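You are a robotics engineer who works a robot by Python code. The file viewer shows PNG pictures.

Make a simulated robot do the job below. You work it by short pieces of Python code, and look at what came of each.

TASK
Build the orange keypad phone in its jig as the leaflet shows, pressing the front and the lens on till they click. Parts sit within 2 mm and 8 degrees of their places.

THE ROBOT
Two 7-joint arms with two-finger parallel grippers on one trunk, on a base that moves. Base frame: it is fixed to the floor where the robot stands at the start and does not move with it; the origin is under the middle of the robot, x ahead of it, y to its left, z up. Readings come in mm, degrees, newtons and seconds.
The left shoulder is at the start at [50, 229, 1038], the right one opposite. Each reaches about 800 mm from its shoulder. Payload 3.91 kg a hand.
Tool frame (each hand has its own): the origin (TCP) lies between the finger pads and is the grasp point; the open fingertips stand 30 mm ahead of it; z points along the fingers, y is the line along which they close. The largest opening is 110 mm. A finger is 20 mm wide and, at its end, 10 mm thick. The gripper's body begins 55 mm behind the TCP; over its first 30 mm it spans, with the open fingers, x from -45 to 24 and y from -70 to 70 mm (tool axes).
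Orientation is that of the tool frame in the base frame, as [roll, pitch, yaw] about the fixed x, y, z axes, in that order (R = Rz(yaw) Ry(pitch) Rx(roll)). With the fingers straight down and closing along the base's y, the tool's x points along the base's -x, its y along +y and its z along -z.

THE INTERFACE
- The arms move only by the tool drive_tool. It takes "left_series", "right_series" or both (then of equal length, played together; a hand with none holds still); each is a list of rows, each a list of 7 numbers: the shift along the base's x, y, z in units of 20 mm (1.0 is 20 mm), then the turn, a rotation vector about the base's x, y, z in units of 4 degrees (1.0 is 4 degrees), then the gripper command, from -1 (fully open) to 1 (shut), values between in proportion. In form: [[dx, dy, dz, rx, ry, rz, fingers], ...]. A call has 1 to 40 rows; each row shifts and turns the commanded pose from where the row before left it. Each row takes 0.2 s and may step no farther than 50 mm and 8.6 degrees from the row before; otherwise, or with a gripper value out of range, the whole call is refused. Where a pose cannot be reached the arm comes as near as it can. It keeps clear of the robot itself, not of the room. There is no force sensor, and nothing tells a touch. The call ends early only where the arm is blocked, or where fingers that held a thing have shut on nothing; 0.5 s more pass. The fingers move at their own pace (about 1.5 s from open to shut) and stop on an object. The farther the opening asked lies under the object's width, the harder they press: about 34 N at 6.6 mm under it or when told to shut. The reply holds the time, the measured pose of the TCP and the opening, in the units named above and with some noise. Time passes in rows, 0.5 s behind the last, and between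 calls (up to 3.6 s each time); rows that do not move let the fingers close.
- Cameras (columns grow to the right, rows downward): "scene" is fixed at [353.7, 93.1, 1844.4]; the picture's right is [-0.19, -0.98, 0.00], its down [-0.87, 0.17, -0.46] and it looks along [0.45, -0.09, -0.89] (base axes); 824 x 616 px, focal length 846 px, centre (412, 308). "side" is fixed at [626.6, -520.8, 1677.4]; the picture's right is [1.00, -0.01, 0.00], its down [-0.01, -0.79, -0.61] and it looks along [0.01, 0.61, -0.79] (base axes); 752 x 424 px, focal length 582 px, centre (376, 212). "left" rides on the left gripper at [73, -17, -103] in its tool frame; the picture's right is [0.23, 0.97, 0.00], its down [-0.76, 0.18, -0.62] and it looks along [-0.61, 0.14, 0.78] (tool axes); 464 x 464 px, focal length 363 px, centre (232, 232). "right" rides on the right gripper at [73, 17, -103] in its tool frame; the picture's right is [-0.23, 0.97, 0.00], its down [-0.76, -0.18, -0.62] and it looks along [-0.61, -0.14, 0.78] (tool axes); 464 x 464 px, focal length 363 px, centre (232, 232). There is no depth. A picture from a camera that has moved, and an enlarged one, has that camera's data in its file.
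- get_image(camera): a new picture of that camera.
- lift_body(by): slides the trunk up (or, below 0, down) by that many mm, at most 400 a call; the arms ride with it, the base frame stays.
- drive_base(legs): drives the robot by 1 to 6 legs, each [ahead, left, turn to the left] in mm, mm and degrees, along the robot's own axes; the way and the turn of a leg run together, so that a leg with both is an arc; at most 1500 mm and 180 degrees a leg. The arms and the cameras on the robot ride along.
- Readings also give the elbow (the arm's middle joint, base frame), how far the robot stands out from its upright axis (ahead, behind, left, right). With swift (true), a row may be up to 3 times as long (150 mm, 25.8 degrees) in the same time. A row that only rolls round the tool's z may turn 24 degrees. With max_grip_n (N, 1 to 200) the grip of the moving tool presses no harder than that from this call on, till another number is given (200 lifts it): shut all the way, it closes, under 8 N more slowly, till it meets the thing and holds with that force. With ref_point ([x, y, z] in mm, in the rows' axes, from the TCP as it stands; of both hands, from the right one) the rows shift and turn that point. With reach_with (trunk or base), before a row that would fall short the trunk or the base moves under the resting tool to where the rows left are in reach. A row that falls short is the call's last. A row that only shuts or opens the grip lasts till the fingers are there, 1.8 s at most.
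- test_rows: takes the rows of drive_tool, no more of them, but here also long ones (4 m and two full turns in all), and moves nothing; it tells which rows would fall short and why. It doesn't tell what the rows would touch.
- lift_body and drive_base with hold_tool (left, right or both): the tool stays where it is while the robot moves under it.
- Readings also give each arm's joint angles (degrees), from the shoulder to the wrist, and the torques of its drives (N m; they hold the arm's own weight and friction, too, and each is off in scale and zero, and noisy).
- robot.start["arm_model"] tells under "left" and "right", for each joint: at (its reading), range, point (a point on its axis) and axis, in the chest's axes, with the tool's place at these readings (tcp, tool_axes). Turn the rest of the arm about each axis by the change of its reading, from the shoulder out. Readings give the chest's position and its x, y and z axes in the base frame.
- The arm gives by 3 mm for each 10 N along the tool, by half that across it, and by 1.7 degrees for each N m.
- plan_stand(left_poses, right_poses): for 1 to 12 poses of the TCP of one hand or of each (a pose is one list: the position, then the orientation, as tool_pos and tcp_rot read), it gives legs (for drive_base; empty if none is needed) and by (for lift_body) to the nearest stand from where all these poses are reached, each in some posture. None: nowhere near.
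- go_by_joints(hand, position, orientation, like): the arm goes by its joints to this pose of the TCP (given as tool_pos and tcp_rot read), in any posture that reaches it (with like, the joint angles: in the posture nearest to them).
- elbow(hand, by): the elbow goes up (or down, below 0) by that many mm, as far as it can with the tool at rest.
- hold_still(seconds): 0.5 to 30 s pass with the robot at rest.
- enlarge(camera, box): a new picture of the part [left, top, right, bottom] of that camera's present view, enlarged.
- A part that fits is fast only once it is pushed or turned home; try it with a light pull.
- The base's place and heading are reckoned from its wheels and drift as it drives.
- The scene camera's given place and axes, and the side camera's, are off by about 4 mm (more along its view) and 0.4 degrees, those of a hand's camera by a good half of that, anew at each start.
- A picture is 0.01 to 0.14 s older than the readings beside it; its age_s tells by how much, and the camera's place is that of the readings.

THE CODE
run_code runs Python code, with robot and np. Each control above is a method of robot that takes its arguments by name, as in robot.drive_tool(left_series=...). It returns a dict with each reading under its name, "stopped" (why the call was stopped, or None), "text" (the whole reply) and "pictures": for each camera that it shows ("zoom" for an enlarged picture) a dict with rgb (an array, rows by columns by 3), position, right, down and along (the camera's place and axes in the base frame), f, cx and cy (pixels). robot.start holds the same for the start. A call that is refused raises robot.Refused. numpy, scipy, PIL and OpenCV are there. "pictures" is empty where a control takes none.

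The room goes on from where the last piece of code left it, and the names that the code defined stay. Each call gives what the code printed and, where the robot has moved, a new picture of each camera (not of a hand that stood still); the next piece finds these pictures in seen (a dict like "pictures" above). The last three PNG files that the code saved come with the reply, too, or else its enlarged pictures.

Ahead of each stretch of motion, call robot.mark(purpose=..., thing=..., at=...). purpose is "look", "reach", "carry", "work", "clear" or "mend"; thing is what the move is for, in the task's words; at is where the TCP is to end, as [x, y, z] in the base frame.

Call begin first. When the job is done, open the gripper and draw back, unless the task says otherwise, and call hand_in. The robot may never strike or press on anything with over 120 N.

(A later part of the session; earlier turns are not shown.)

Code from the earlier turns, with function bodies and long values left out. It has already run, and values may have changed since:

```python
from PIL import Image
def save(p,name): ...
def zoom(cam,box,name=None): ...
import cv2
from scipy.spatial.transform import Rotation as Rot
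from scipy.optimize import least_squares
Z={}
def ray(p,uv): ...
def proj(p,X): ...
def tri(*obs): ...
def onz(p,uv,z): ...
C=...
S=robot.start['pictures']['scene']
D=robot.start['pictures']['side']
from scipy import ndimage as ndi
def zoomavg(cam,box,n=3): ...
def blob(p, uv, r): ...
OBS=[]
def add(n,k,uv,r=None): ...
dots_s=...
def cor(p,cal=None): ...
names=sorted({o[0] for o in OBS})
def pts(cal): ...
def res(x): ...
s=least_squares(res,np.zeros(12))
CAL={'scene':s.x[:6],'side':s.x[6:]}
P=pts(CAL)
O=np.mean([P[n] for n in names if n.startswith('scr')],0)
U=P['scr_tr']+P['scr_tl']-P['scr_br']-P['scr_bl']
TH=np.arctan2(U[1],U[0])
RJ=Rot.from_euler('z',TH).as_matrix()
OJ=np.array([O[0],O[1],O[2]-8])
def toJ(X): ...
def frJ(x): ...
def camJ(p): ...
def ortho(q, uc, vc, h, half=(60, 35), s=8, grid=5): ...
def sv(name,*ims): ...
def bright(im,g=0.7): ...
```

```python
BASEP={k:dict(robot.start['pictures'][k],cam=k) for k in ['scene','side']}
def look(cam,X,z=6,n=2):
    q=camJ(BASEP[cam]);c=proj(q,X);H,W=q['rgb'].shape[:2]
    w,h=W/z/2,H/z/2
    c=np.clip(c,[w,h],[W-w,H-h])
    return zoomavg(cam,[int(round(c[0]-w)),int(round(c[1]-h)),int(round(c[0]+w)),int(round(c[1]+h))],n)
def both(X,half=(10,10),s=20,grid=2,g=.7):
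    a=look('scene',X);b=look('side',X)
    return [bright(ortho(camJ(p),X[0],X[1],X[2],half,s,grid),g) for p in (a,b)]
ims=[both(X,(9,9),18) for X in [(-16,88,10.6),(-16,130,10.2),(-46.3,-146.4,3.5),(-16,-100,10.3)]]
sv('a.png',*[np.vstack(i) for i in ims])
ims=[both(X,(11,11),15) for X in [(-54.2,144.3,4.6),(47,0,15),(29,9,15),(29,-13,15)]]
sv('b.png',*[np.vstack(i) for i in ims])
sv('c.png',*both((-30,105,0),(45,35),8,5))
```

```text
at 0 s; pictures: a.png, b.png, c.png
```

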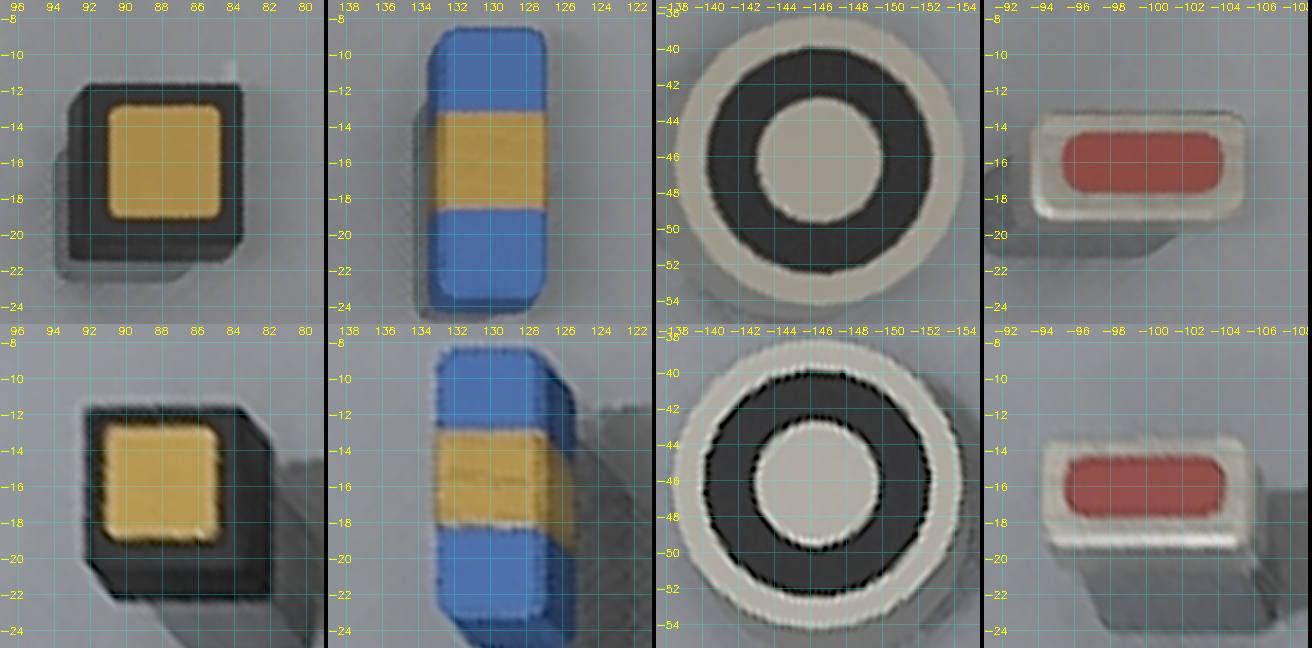

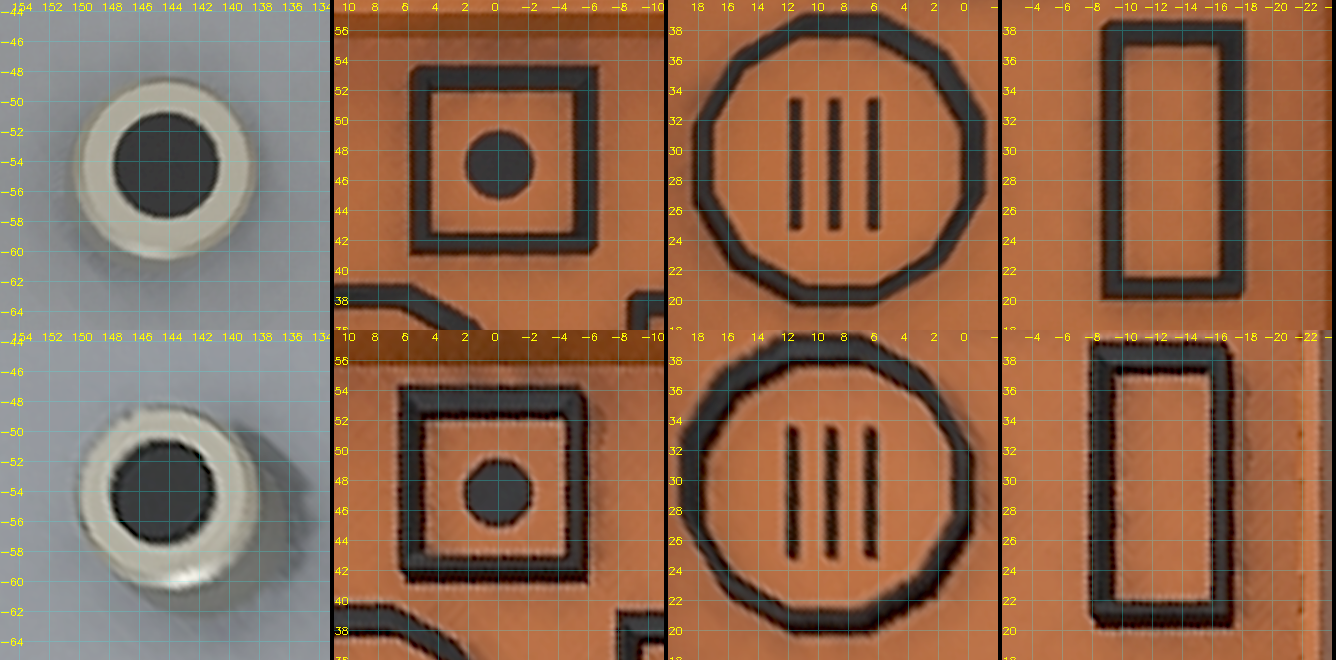

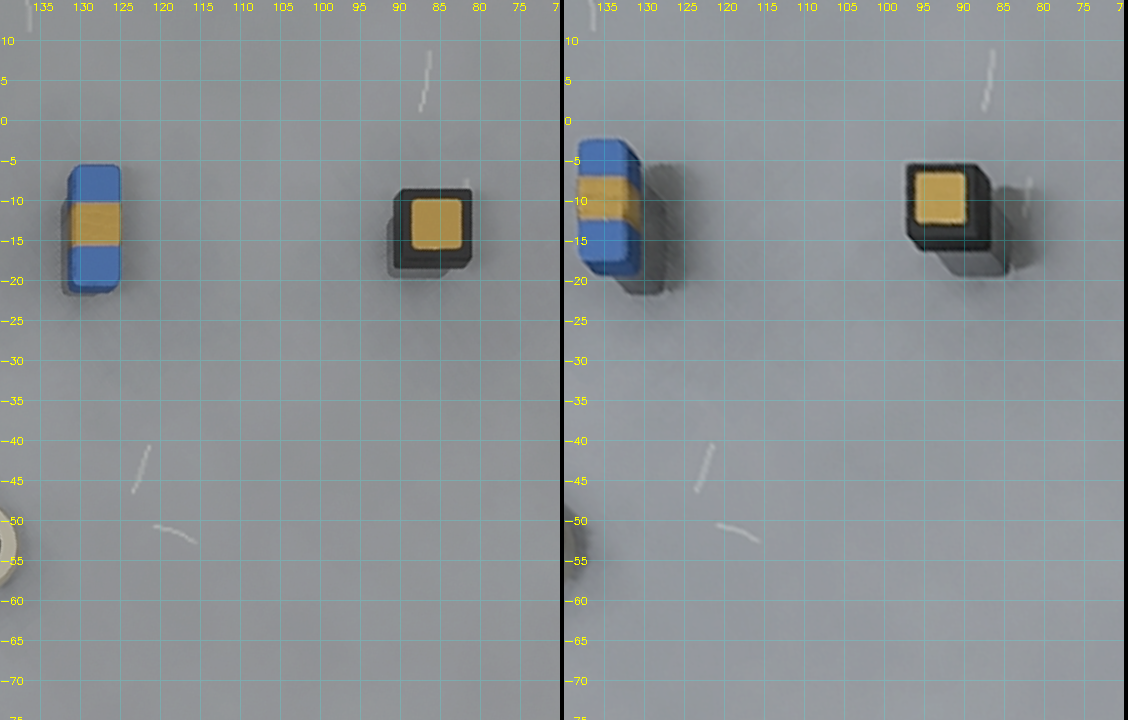

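```python
sv('a.png',*both((100,166.4,8),(60,32),8,5))
sv('b.png',*both((113,88,10),(62,34),8,5))
a=both((33,-120,1),(30,25),8,5);b=both((100,-133,9.5),(30,25),8,5)
X=toJ(onz(cor(Z['s_disp']),(280,345),OJ[2]+9));print(X)
c=both(X,(30,25),8,5)
sv('c.png',np.vstack(a),np.vstack(b),np.vstack(c))
```

```text
[133.88 -50.84   9.  ]
at 0 s; pictures: a.png, b.png, c.png
```

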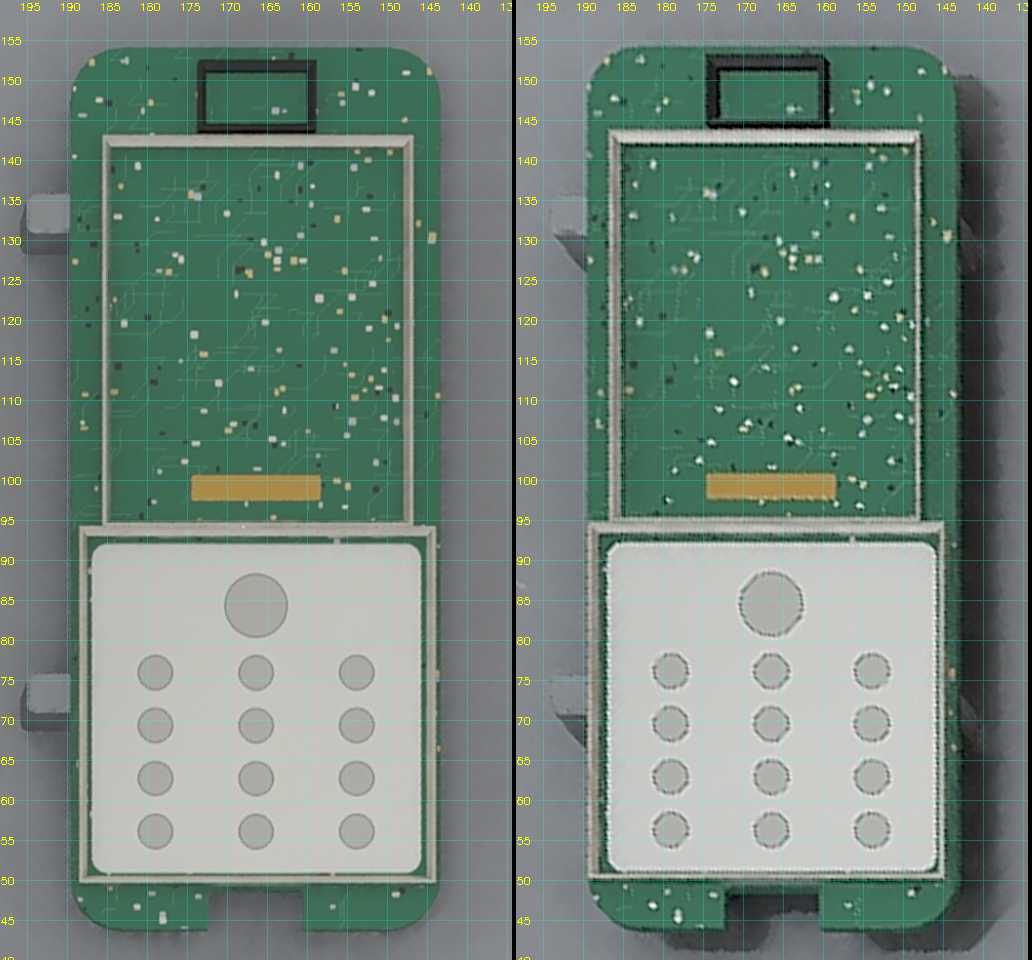

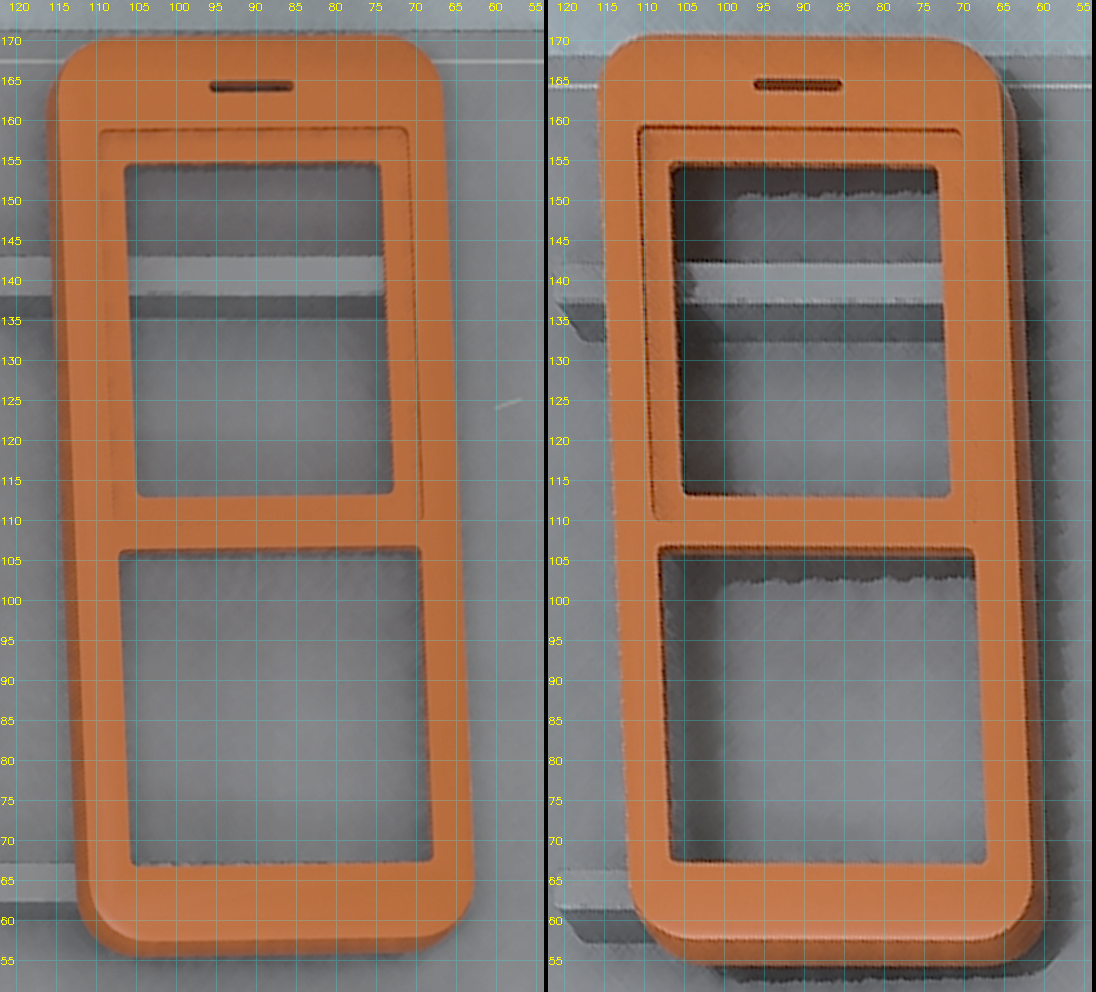

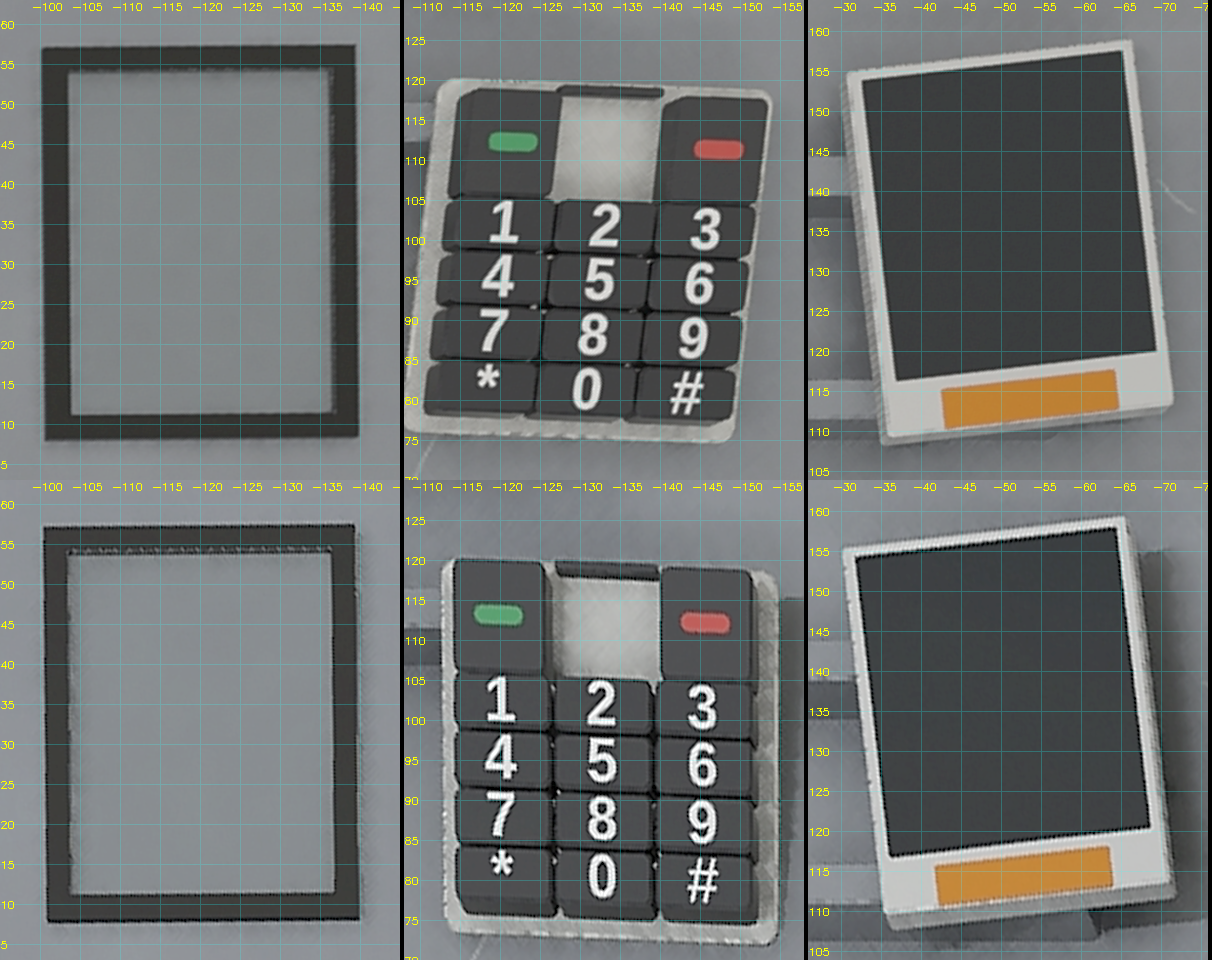

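```python
a=zoom('right',[30,160,150,280]);b=zoom('right',[344,100,464,220])
sv('a.png',bright(a['rgb']),bright(b['rgb']))
a=zoom('side',[250,25,312,60]);sv('b.png',bright(a['rgb']))
a=zoom('scene',[215,140,365,280]);sv('c.png',bright(a['rgb']))
```

```text
at 0 s; pictures: a.png, b.png, c.png
```

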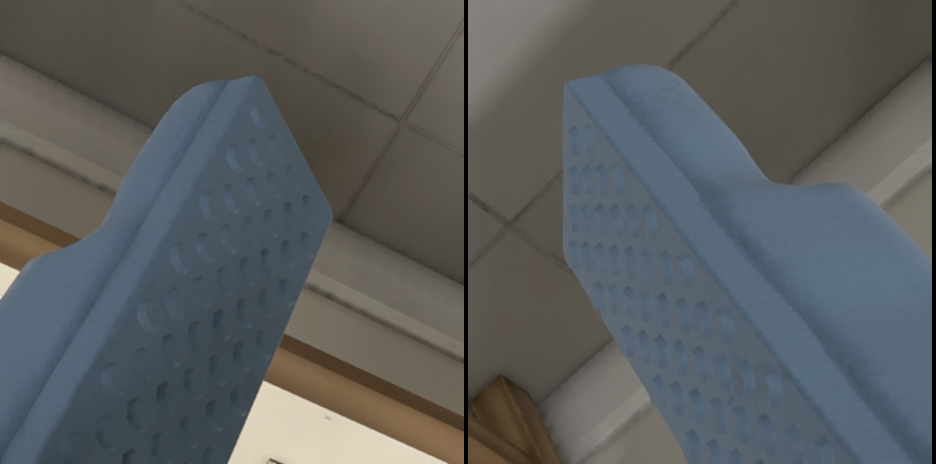

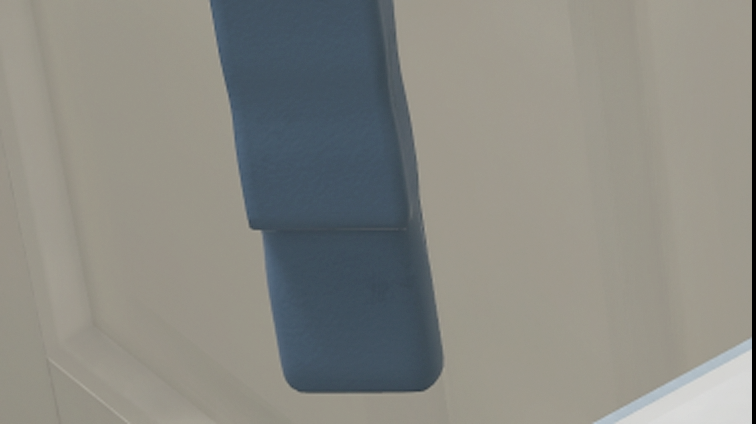

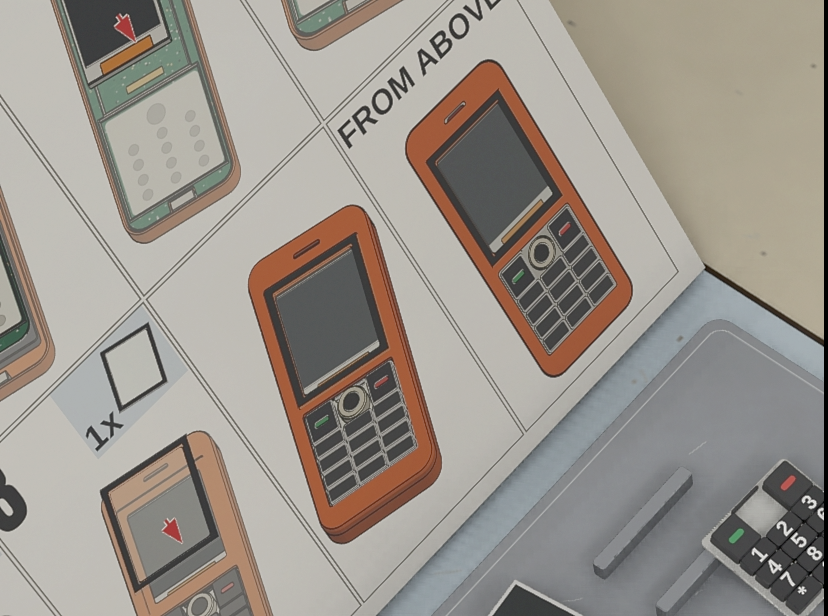

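```python
for i in range(4):
    r=robot.get_image(camera='right');p=r['pictures']['right']
    print(list(r.keys()) if i==0 else '',p['position'],np.array(p['along'])*1000,r.get('right_tool_pos'))
for i in range(3):
    p=look('scene',(47,0,15),n=1);q=camJ(p);uv=blob(p,proj(q,(47,0,15)),13);print(p['cx'],p['cy'],p['f'],uv,onz(q,uv,15.05))
for X in [(0,0,15),(47,30,15),(70,-20,15)]:
    p=look('scene',X,n=1);q=camJ(p);uv=blob(p,proj(q,(47,0,15)),13);print(p['cx'],p['cy'],p['f'],uv,onz(q,uv,15.05))
goal=frJ((-430,160,0));th=TH
V=np.array([[np.sin(th),-(1-np.cos(th))],[1-np.cos(th),np.sin(th)]])/th
leg=np.linalg.solve(V,goal[:2]);print(goal,leg)
poses=[list(frJ(x))+[180,0,180+np.degrees(TH)-360] for x in [(99,166,36),(134,-51,36),(100,-133,36),(-46,-146,30),(-54,144,30),(0,0,45),(0,0,120)]]
print(robot.plan_stand(right_poses=poses)['text'])
```

```text
['stopped', 'text', 'taken', 'pictures'] [ 251.8 -119.8 1219.9] [ 606.7 -142.  -782.2] None
 [ 251.8 -119.8 1219.9] [ 606.7 -142.  -782.2] None
 [ 251.8 -119.8 1219.9] [ 606.7 -142.  -782.2] None
 [ 251.8 -119.8 1219.9] [ 606.7 -142.  -782.2] None
812.1 72.1 5052.8 [412.55 308.57] [46.97  0.   15.05]
812.1 72.1 5052.8 [412.56 308.57] [46.97 -0.   15.05]
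812.1 72.1 5052.8 [412.55 308.57] [46.97 -0.   15.05]
649.6 -46.9 5089.7 [247.13 191.2 ] [46.99 -0.02 15.05]
902.2 -28.8 5089.7 [499.72 209.24] [47.   -0.03 15.05]
833.6 191.4 5060.9 [433.48 428.22] [46.97 -0.01 15.05]
[ 373.62 -111.58  798.72] [ 316.06 -243.1 ]
legs: [[375.0, 0.0, 0.0], [0.0, 0.0, 30.0]]
by: 0.0
at 0 s; pictures: scene, side, 099_zoom.png, 100_zoom.png, 101_zoom.png
```

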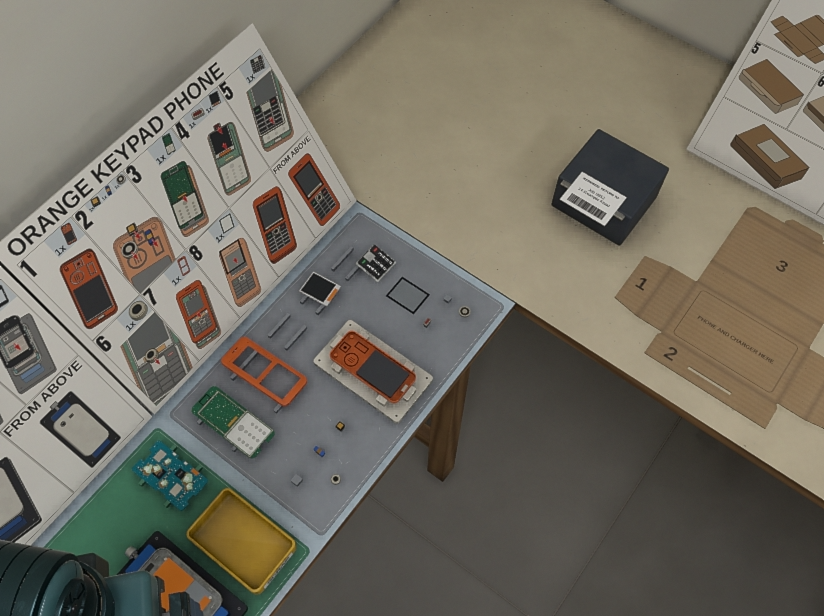

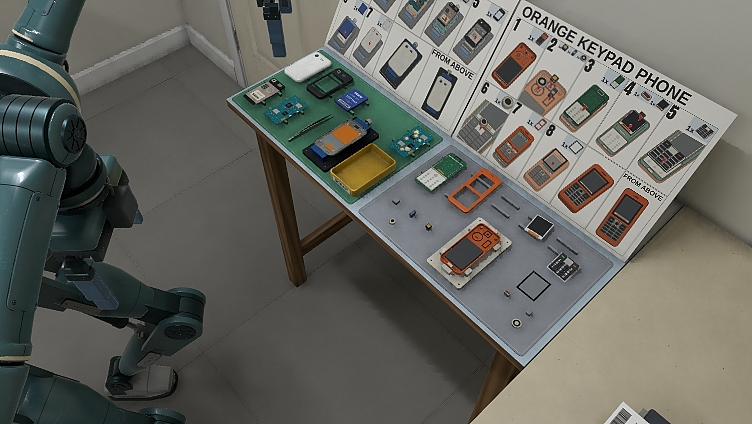

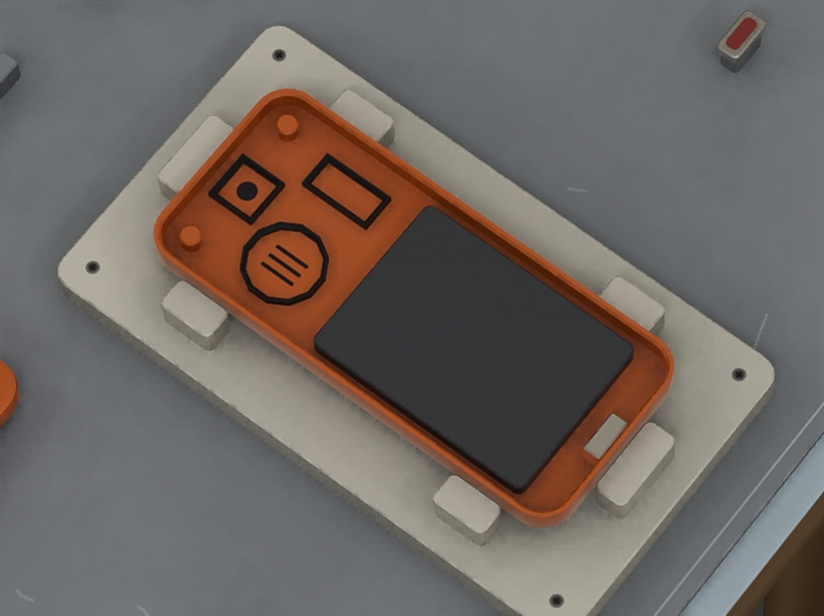

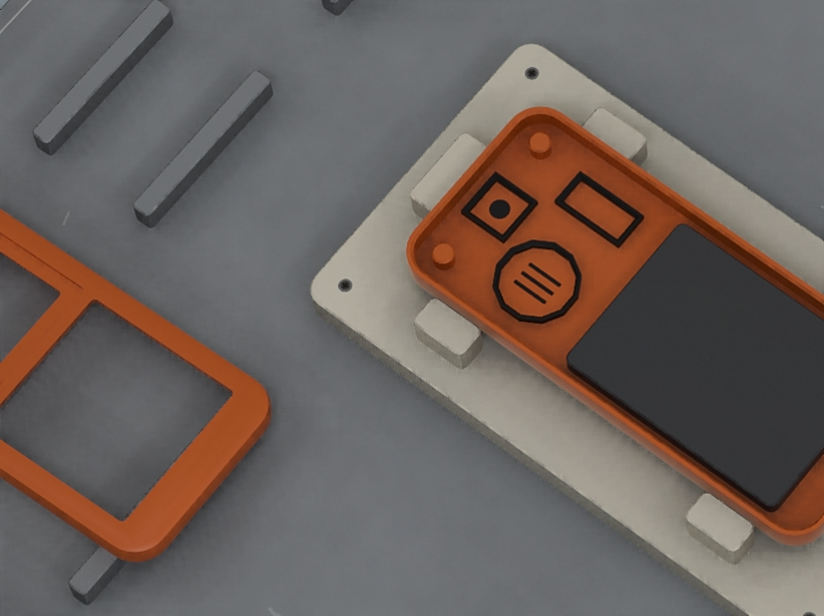

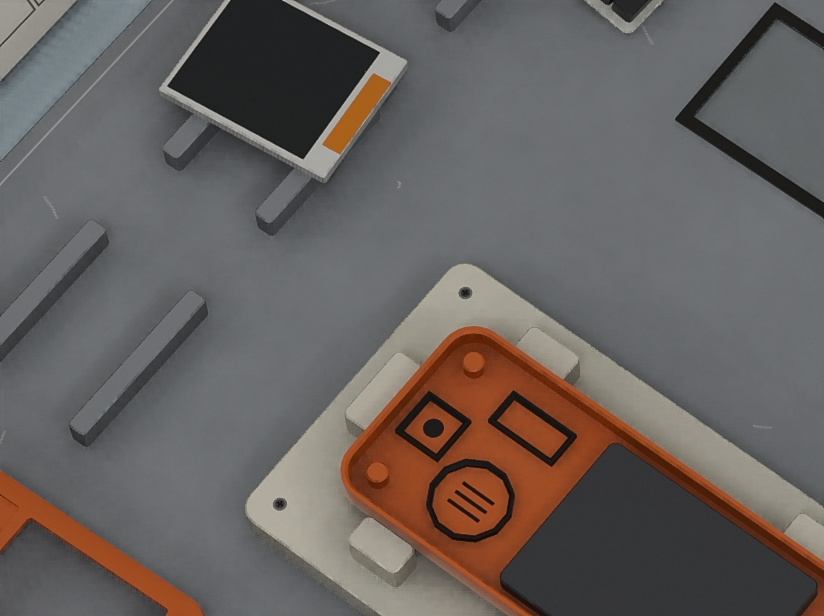

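```python
REF={}
for n,X in dict(jig=(0,0,15),cam=(-25,115,5),pcb=(99,166,8),front=(113,88,10),disp=(134,-51,9),key=(100,-133,9),lens=(33,-120,1),spk=(-35,-125,3)).items():
    REF[n]=[camJ(look(c,X,n=3)) for c in ['scene','side']]
robot.mark(purpose='reach',thing='camera module (stand at the jig)',at=list(frJ((-105,22,317))))
r=robot.drive_base(legs=[[316,-243,41.9]]);print(r['text'])
sv('a.png',np.zeros((8,8,3),np.uint8))
```

```text
t: 2.9
left_tool_pos: [516.5, 437.7, 1118.5]
left_tcp_rot: [-180.0, -0.1, -137.7]
left_width: 110.2
left_joint angles: [-32.9, 142.9, 44.4, 72.7, 131.2, -99.6, 21.0]
left_joint torques: [12.06, 5.08, 4.37, -3.28, -0.03, -0.03, 0.0]
left_elbow: [247.7, 316.2, 1244.0]
right_tool_pos: [703.9, -0.2, 1116.1]
right_tcp_rot: [180.0, 0.0, -137.6]
right_width: 110.0
right_joint angles: [118.5, 36.7, -70.5, 107.0, -54.1, 115.2, -97.3]
right_joint torques: [10.85, -1.17, 3.89, -1.88, -0.13, -0.06, -0.05]
right_elbow: [846.3, -227.3, 1168.2]
trunk travel left (down, up): [-258.0, 245.0]
robot x, y, heading: [371.3, -116.3, 42.3]
stands out: [525.0, 295.0, 477.0, 465.0]
chest position: [370.5, -116.9, 1038.4]
chest axes: [[0.7401, 0.6725, 0.0001], [-0.6725, 0.7401, -0.0003], [-0.0003, 0.0001, 1.0]]
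at 3 s; pictures: scene, right, left, side, a.png
```

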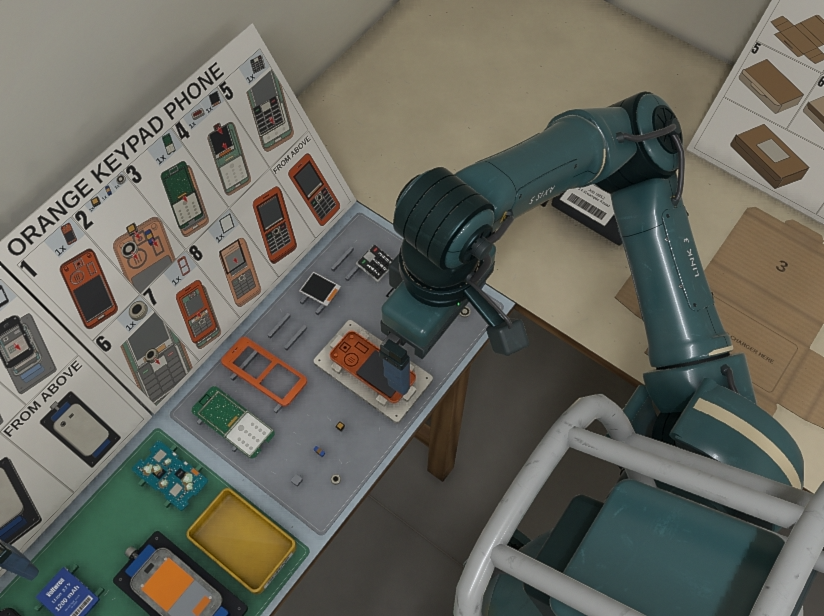

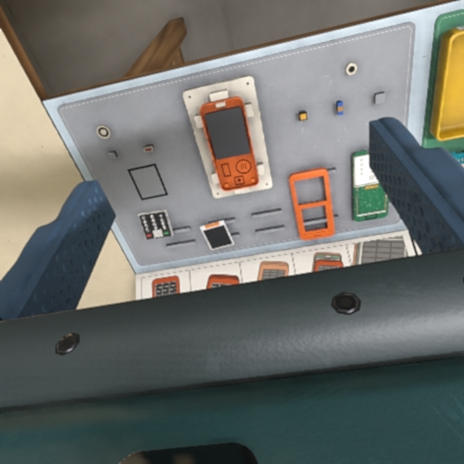

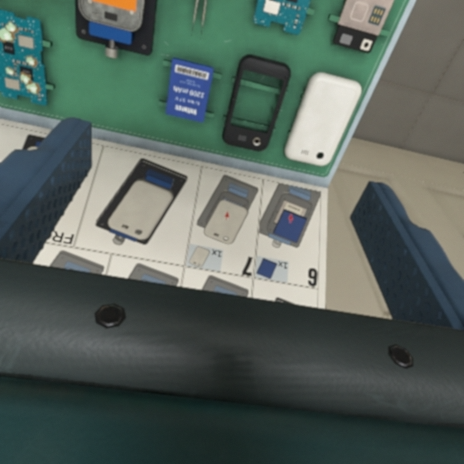

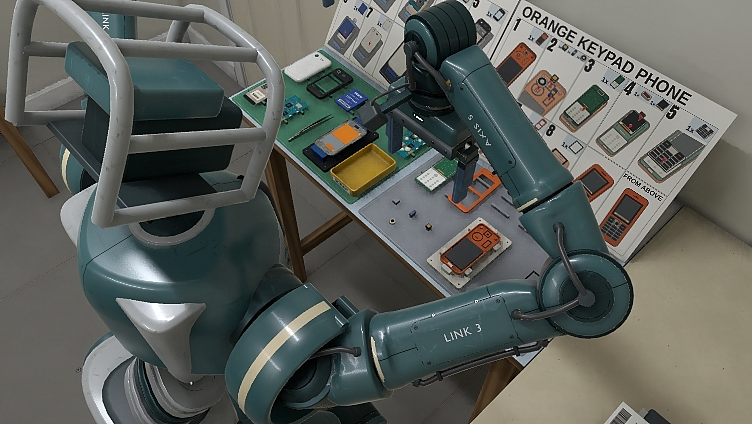

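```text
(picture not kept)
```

```python
LM={n:toJ(P[n]) for n in names}
LR={n:(1.9 if n.startswith('scr') else 3.0) for n in names};LR.update(camhole=3.3,pcb_big=5.2,nav=4.6,spk=4.8,cam=4.0,kgreen=4.2,kred=4.2)
def axes(p):
    M=np.array([p['right'],p['down'],p['along']],float).T;u,s_,vt=np.linalg.svd(M);return u@vt
def T(R,t):
    M=np.eye(4);M[:3,:3]=R;M[:3,3]=t;return M
def T6(x):return T(Rot.from_rotvec(np.radians(x[3:6])).as_matrix(),x[:3])
def to6(M):return np.r_[M[:3,3],np.degrees(Rot.from_matrix(M[:3,:3]).as_rotvec())]
inv=np.linalg.inv
def Tp(p):return T(axes(p),p['position'])
def withT(p,M):
    q=dict(p);q['position']=M[:3,3].copy();q['right'],q['down'],q['along']=M[:3,0].copy(),M[:3,1].copy(),M[:3,2].copy();return q
p0=robot.start['pictures']['right'];Rt=np.array(robot.start['arm_model']['right']['tool_axes']).T
u_,s_,vt=np.linalg.svd(Rt);Rt=u_@vt
TC0=T(Rt.T@axes(p0),[73,17,-103.4]);print(TC0*1000)
TJB=inv(T(RJ,OJ));E=np.eye(4)
def hzoom(c,z=4,n=1):
    w=464/z/2;c=np.clip(c,w,464-w)
    return zoomavg('right',[int(round(c[0]-w)),int(round(c[1]-w)),int(round(c[0]+w)),int(round(c[1]+w))],n)
def hfull():
    p=robot.get_image(camera='right')['pictures']['right'];p['cam']='right';return p
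hp=hfull();q=withT(hp,TJB@Tp(hp)@E)
z=hzoom(proj(q,(0,0,10)),3);qz=withT(z,TJB@Tp(hp)@E);im=z['rgb'].copy()
for n in names:
    uv=proj(qz,LM[n]);cv2.circle(im,(int(uv[0]),int(uv[1])),3,(255,0,0),1)
    if n.startswith('scr'):print(n,uv)
sv('a.png',im)
print(to6(TJB@Tp(hp)@inv(TC0)))
```

```text
[[   -228.      -761.5     -606.74   73000.  ]
 [    973.66    -178.3     -142.1    17000.  ]
 [      0.02    -623.16     782.1  -103400.  ]
 [      0.         0.         0.      1000.  ]]
scr_bl [282.1   48.33]
scr_br [108.38  89.13]
scr_tl [338.65 351.27]
scr_tr [192.18 379.81]
[-109.72   22.57  318.43    0.68 -179.97   -0.07]
at 3 s; pictures: a.png
```

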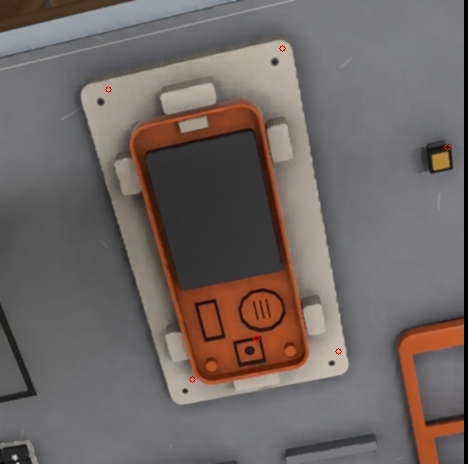

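```python
def measure_lm(M,base,ns,shift=(0,0),z=6):
    out=[]
    q=withT(base,M)
    for n in ns:
        c=proj(q,LM[n])+shift
        if min(c)<6 or max(c)>458:continue
        p=hzoom(c,z);qz=withT(p,M);g=proj(qz,LM[n])+np.array(shift)*p['f']/base['f']
        rr=LR[n]*p['f']/((LM[n]-M[:3,3])@M[:3,2])
        try: uv=blob(p,g,rr)
        except Exception as e: continue
        out.append((n,p,uv))
    return out
def pnp(M,obs,verbose=True):
    def f(x):
        MM=M@T6(x);return np.concatenate([proj(withT(p,MM),LM[n])-uv for n,p,uv in obs])
    s=least_squares(f,np.zeros(6),loss='soft_l1',f_scale=0.7)
    if verbose:print({o[0]:tuple(np.round(e,1).tolist()) for o,e in zip(obs,s.fun.reshape(-1,2))})
    return M@T6(s.x)
M0=TJB@Tp(hp)
ob=measure_lm(M0,hp,['scr_tl','scr_tr','scr_bl','scr_br','camhole','cam','nav','spk','kred','kgreen'],(-2.5,4.2))
M1=pnp(M0,ob)
ob=measure_lm(M1,hp,['scr_tl','scr_tr','scr_bl','scr_br','camhole','cam','nav','spk','kred','kgreen'])
M1=pnp(M1,ob);print(to6(M1@inv(TC0)))
VIEWS=[(Tp(hp),ob)]
# fingertips
ims=[];FT=[]
for sy in (-1,1):
    c=proj(withT(hp,TC0),(0,sy*55,30));p=hzoom(c,6,3);FT.append(p);im=bright(p['rgb']).copy()
    for X in [(10,sy*55,30),(-10,sy*55,30)]:
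        uv=proj(withT(p,TC0),X);cv2.circle(im,(int(uv[0]),int(uv[1])),3,(255,0,0),1)
    ims.append(im)
sv('a.png',*ims)
Tt=M1@inv(TC0);ims=[];FX=[]
for cam,sy in (('scene',1),('side',-1),('side',1)):
    X=(Tt@[0,sy*58,25,1])[:3];p=camJ(look(cam,X,z=12));im=bright(p['rgb']).copy();FX.append(p)
    for x in (-10,10):
        for y in (55,65):
            uv=proj(p,(Tt@[x,sy*y,30,1])[:3]);cv2.circle(im,(int(uv[0]),int(uv[1])),3,(255,0,0),1)
    ims.append(im)
sv('b.png',ims[0]);sv('c.png',*ims[1:])
```

```text
{'scr_tl': (-0.0, -0.1), 'scr_tr': (0.1, 0.0), 'scr_bl': (0.0, -0.1), 'scr_br': (-0.1, -0.2), 'camhole': (-0.0, 0.1), 'cam': (0.0, 0.0), 'nav': (-0.0, 0.1), 'spk': (0.0, 0.1), 'kred': (-0.0, -0.0), 'kgreen': (0.0, -0.0)}
{'scr_tl': (-0.0, -0.0), 'scr_tr': (0.1, -0.1), 'scr_bl': (0.0, -0.1), 'scr_br': (-0.1, -0.2), 'camhole': (0.0, 0.1), 'cam': (0.1, -0.0), 'nav': (-0.0, 0.2), 'spk': (-0.0, 0.1), 'kred': (0.1, -0.1), 'kgreen': (-0.1, 0.1)}
[-112.6    26.4   314.31    0.92 -179.99    0.08]
at 3 s; pictures: a.png, b.png, c.png
```

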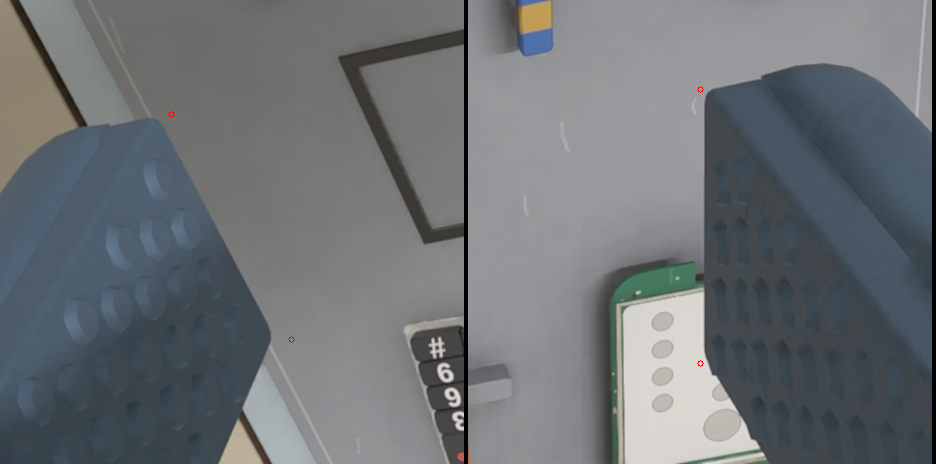

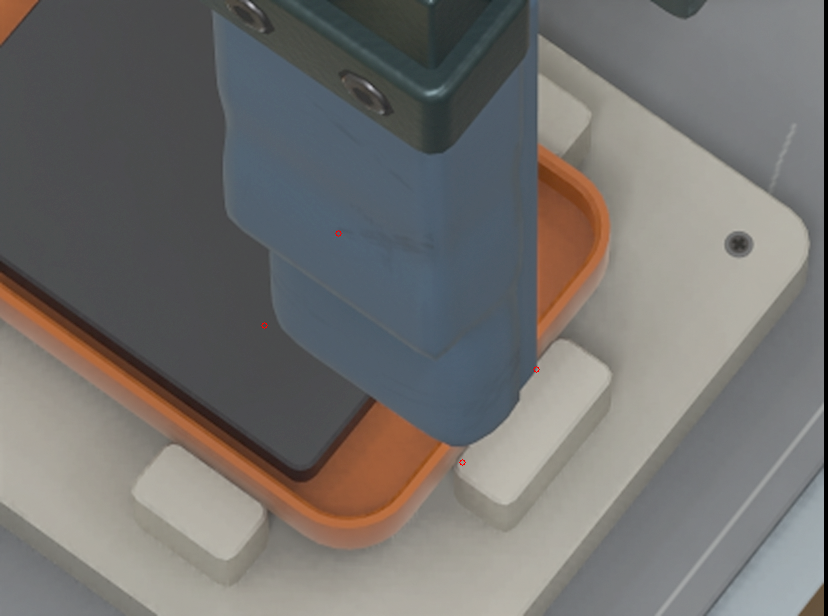

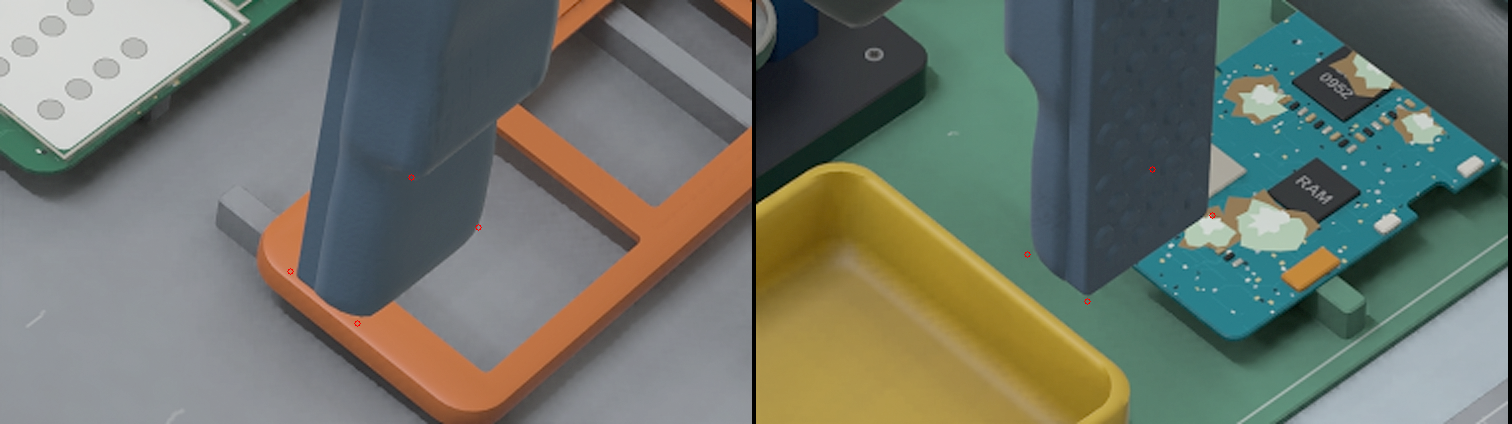

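```python
FOB=[(FT[0],-1,1,55,(157,117)),(FT[0],-1,-1,55,(273,336)),(FT[1],1,1,55,(236,92)),(FT[1],1,-1,55,(237,362))]
FXOB=[(0,FX[2],1,1,55,(332,296)),(0,FX[2],1,-1,55,(453,213)),(0,FX[1],-1,1,55,(296,276))]
MV=[M1]
TJB0=inv(T(RJ,OJ))
def calib():
    global TC,TJB,PADX,PADY
    def f(x):
        TCx=TC0@T6(x[:6]);TJ=T6(x[6:12])@TJB0;px,py=10+x[12],x[13];r=[]
        for p,sy,sx,hw,uv in FOB:r+=list((proj(withT(p,TCx),(sx*px,sy*(hw+py),30))-uv)/1.5)
        for i,p,sy,sx,hw,uv in FXOB:r+=list((proj(p,(MV[i]@inv(TCx)@[sx*px,sy*(hw+py),30,1])[:3])-uv)/1.5)
        for (Tn,ob),M in zip(VIEWS,MV):
            tip=T(np.eye(3),[0,0,30])
            d=to6(inv(TJ@Tn@inv(TC0)@tip)@(M@inv(TCx)@tip));r+=list(d/[.25,.25,.25,.05,.05,.05])
        r+=list(x[:6]/[1.5,1.5,2.5,.2,.2,.2])+list(x[9:11]/.05)+[x[12]/.4,x[13]/.4]
        return np.array(r)
    s=least_squares(f,np.zeros(14));x=s.x
    TC=TC0@T6(x[:6]);TJB=T6(x[6:12])@TJB0;PADX,PADY=10+x[12],x[13]
    print('cal',x);print('res',s.fun.round(1))
calib()
TIP=T(np.eye(3),[0,0,30]);RD=np.diag([-1.,1,-1])
def Rtool(yaw=0,pitch=0,roll=0):return Rot.from_euler('xyz',[roll,pitch,yaw],degrees=True).as_matrix()@RD
def desc(M):return np.r_[M[:3,3],Rot.from_matrix(M[:3,:3]@RD).as_euler('xyz',degrees=True)]
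def tipnow(p=None):
    p=p or hfull();return TJB@Tp(p)@inv(TC0)@TIP
print(desc(tipnow()))
from scipy.spatial.transform import Slerp
GRIP=[-1.0]
def gw(w):return 1.0 if w<=0 else 1-2*w/110.
def path(pts_,rad=25):
    pts_=[np.array(p,float) for p in pts_];out=[pts_[0]]
    for i in range(1,len(pts_)-1):
        a,b,c=pts_[i-1:i+2];la,lc=np.linalg.norm(a-b),np.linalg.norm(c-b)
        ra=min(rad,la*.5);rc=min(rad,lc*.5);A=b+(a-b)/la*ra;Cc=b+(c-b)/lc*rc
        out+=[(1-t)**2*A+2*t*(1-t)*b+t*t*Cc for t in np.linspace(0,1,15)]
    out.append(pts_[-1]);out=np.array(out)
    return out,np.r_[0,np.cumsum(np.linalg.norm(np.diff(out,axis=0),axis=1))]
def mkrows(cur,pts_,R=None,w=None,n=None,vmax=36,wat=(0.15,0.7),rat=(0.1,0.85),rad=25):
    out,s=path([cur[:3,3]]+list(pts_),rad);L=s[-1]
    R=cur[:3,:3] if R is None else R
    rv=Rot.from_matrix(R@cur[:3,:3].T).as_rotvec()
    if n is None:n=int(max(2,np.ceil(L*1.57/vmax),np.ceil(np.sqrt(L)*.8),np.ceil(np.degrees(np.linalg.norm(rv))/3)))
    t=np.linspace(0,1,n+1);e=(1-np.cos(np.pi*t))/2
    X=np.stack([np.interp(e*L,s,out[:,i]) for i in range(3)],1)
    a=np.clip((e-rat[0])/(rat[1]-rat[0]),0,1)
    g0=GRIP[0];g1=g0 if w is None else gw(w);gg=g0+(g1-g0)*np.clip((t-wat[0])/(wat[1]-wat[0]),0,1)
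    if abs(g1-g0)<0.3:gg=np.where(t>=(wat[0]+wat[1])/2,g1,g0)
    RB=TJB[:3,:3].T
    return [list(RB@(X[i+1]-X[i])/20)+list(RB@np.degrees(rv)*(a[i+1]-a[i])/4)+[float(gg[i+1])] for i in range(n)]
LOG=[]
def run(rows,**k):
    r=robot.drive_tool(right_series=[[float(v) for v in row] for row in rows],**k);GRIP[0]=rows[-1][6];LOG.append(r)
    print('t',r['t'],'stopped',r['stopped'],'w',r['right_width'],'tip',desc(tipnow()),'q',r['right_joint angles'],'chest',r['chest position'][2])
    return r
def mark(purpose,thing,tip):
    robot.mark(purpose=purpose,thing=thing,at=[float(v) for v in (inv(TJB)@np.r_[np.add(tip,(0,0,30)),1])[:3]])
rows=mkrows(tipnow(),[(-20,88,90),(-20,88,22)],Rtool(),w=20);print(len(rows))
print(robot.test_rows(right_series=rows)['text'])
```

```text
cal [ 0.56 -0.2   0.51 -0.04  0.01 -0.18 -3.21  3.4  -3.65  0.01 -0.    0.01 -0.26  0.54]
res [-0.3 -0.2  0.4  0.8  0.6  0.6 -0.7 -0.6 -0.3  0.6 -0.   0.2 -0.5 -0.1  0.   0.  -0.  -0.2 -0.1 -0.   0.4 -0.1  0.2 -0.2  0.  -0.9  0.2 -0.1 -0.7  1.3]
[-112.95   25.94  284.79    0.05    0.02    0.44]
14
every row is in reach
at 3 s; pictures: scene, side
```

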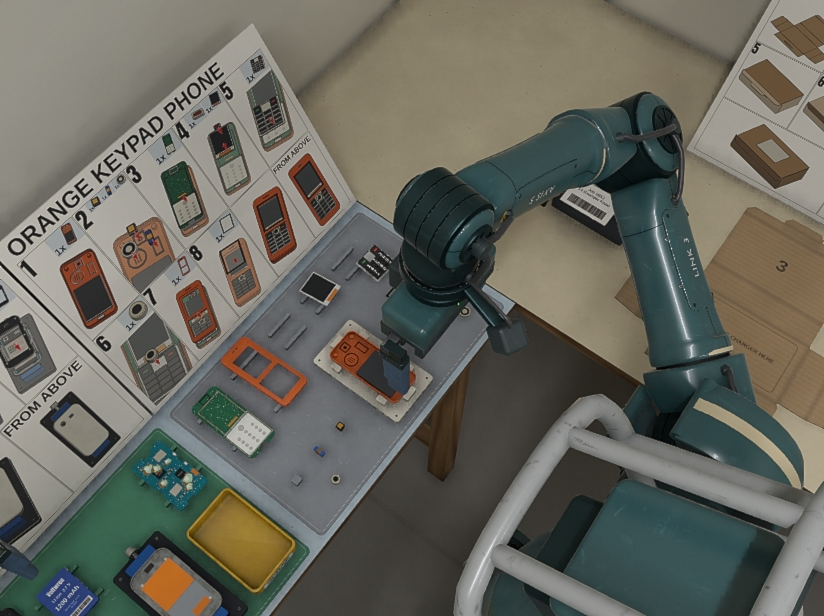

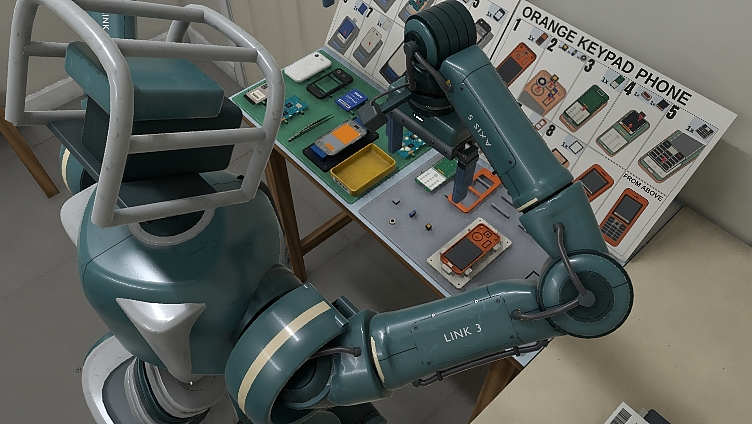

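```python
mark('reach','camera module',(-20,88,8.5))
r=run(mkrows(tipnow(),[(-20,88,80),(-20,88,18)],Rtool(),w=18,rad=50,wat=(0.05,0.7)))
def fixviews(X,z=12,w=None,M=None):
    ims=[];ps=[];M=tipnow() if M is None else M
    for cam in ('scene','side'):
        p=camJ(look(cam,X,z=z));im=bright(p['rgb']).copy();ps.append(p)
        if w is not None:
            for sx in(-1,1):
                for sy in(-1,1):
                    uv=proj(p,(M@[sx*PADX,sy*(w/2+PADY),0,1])[:3]);cv2.circle(im,(int(uv[0]),int(uv[1])),2,(255,0,0),1)
        ims.append(im)
    return ps,ims
ps,ims=fixviews((-18,88,14),w=r['right_width']);sv('a.png',*ims)
```

```text
t 6.1 stopped None w 17.4 tip [-19.23  87.54  15.75  -0.01   0.08   0.16] q [100.3, 28.4, -101.8, 106.0, -83.1, 81.1, -103.4] chest 1036.8
at 6 s; pictures: scene, right, side, a.png
```

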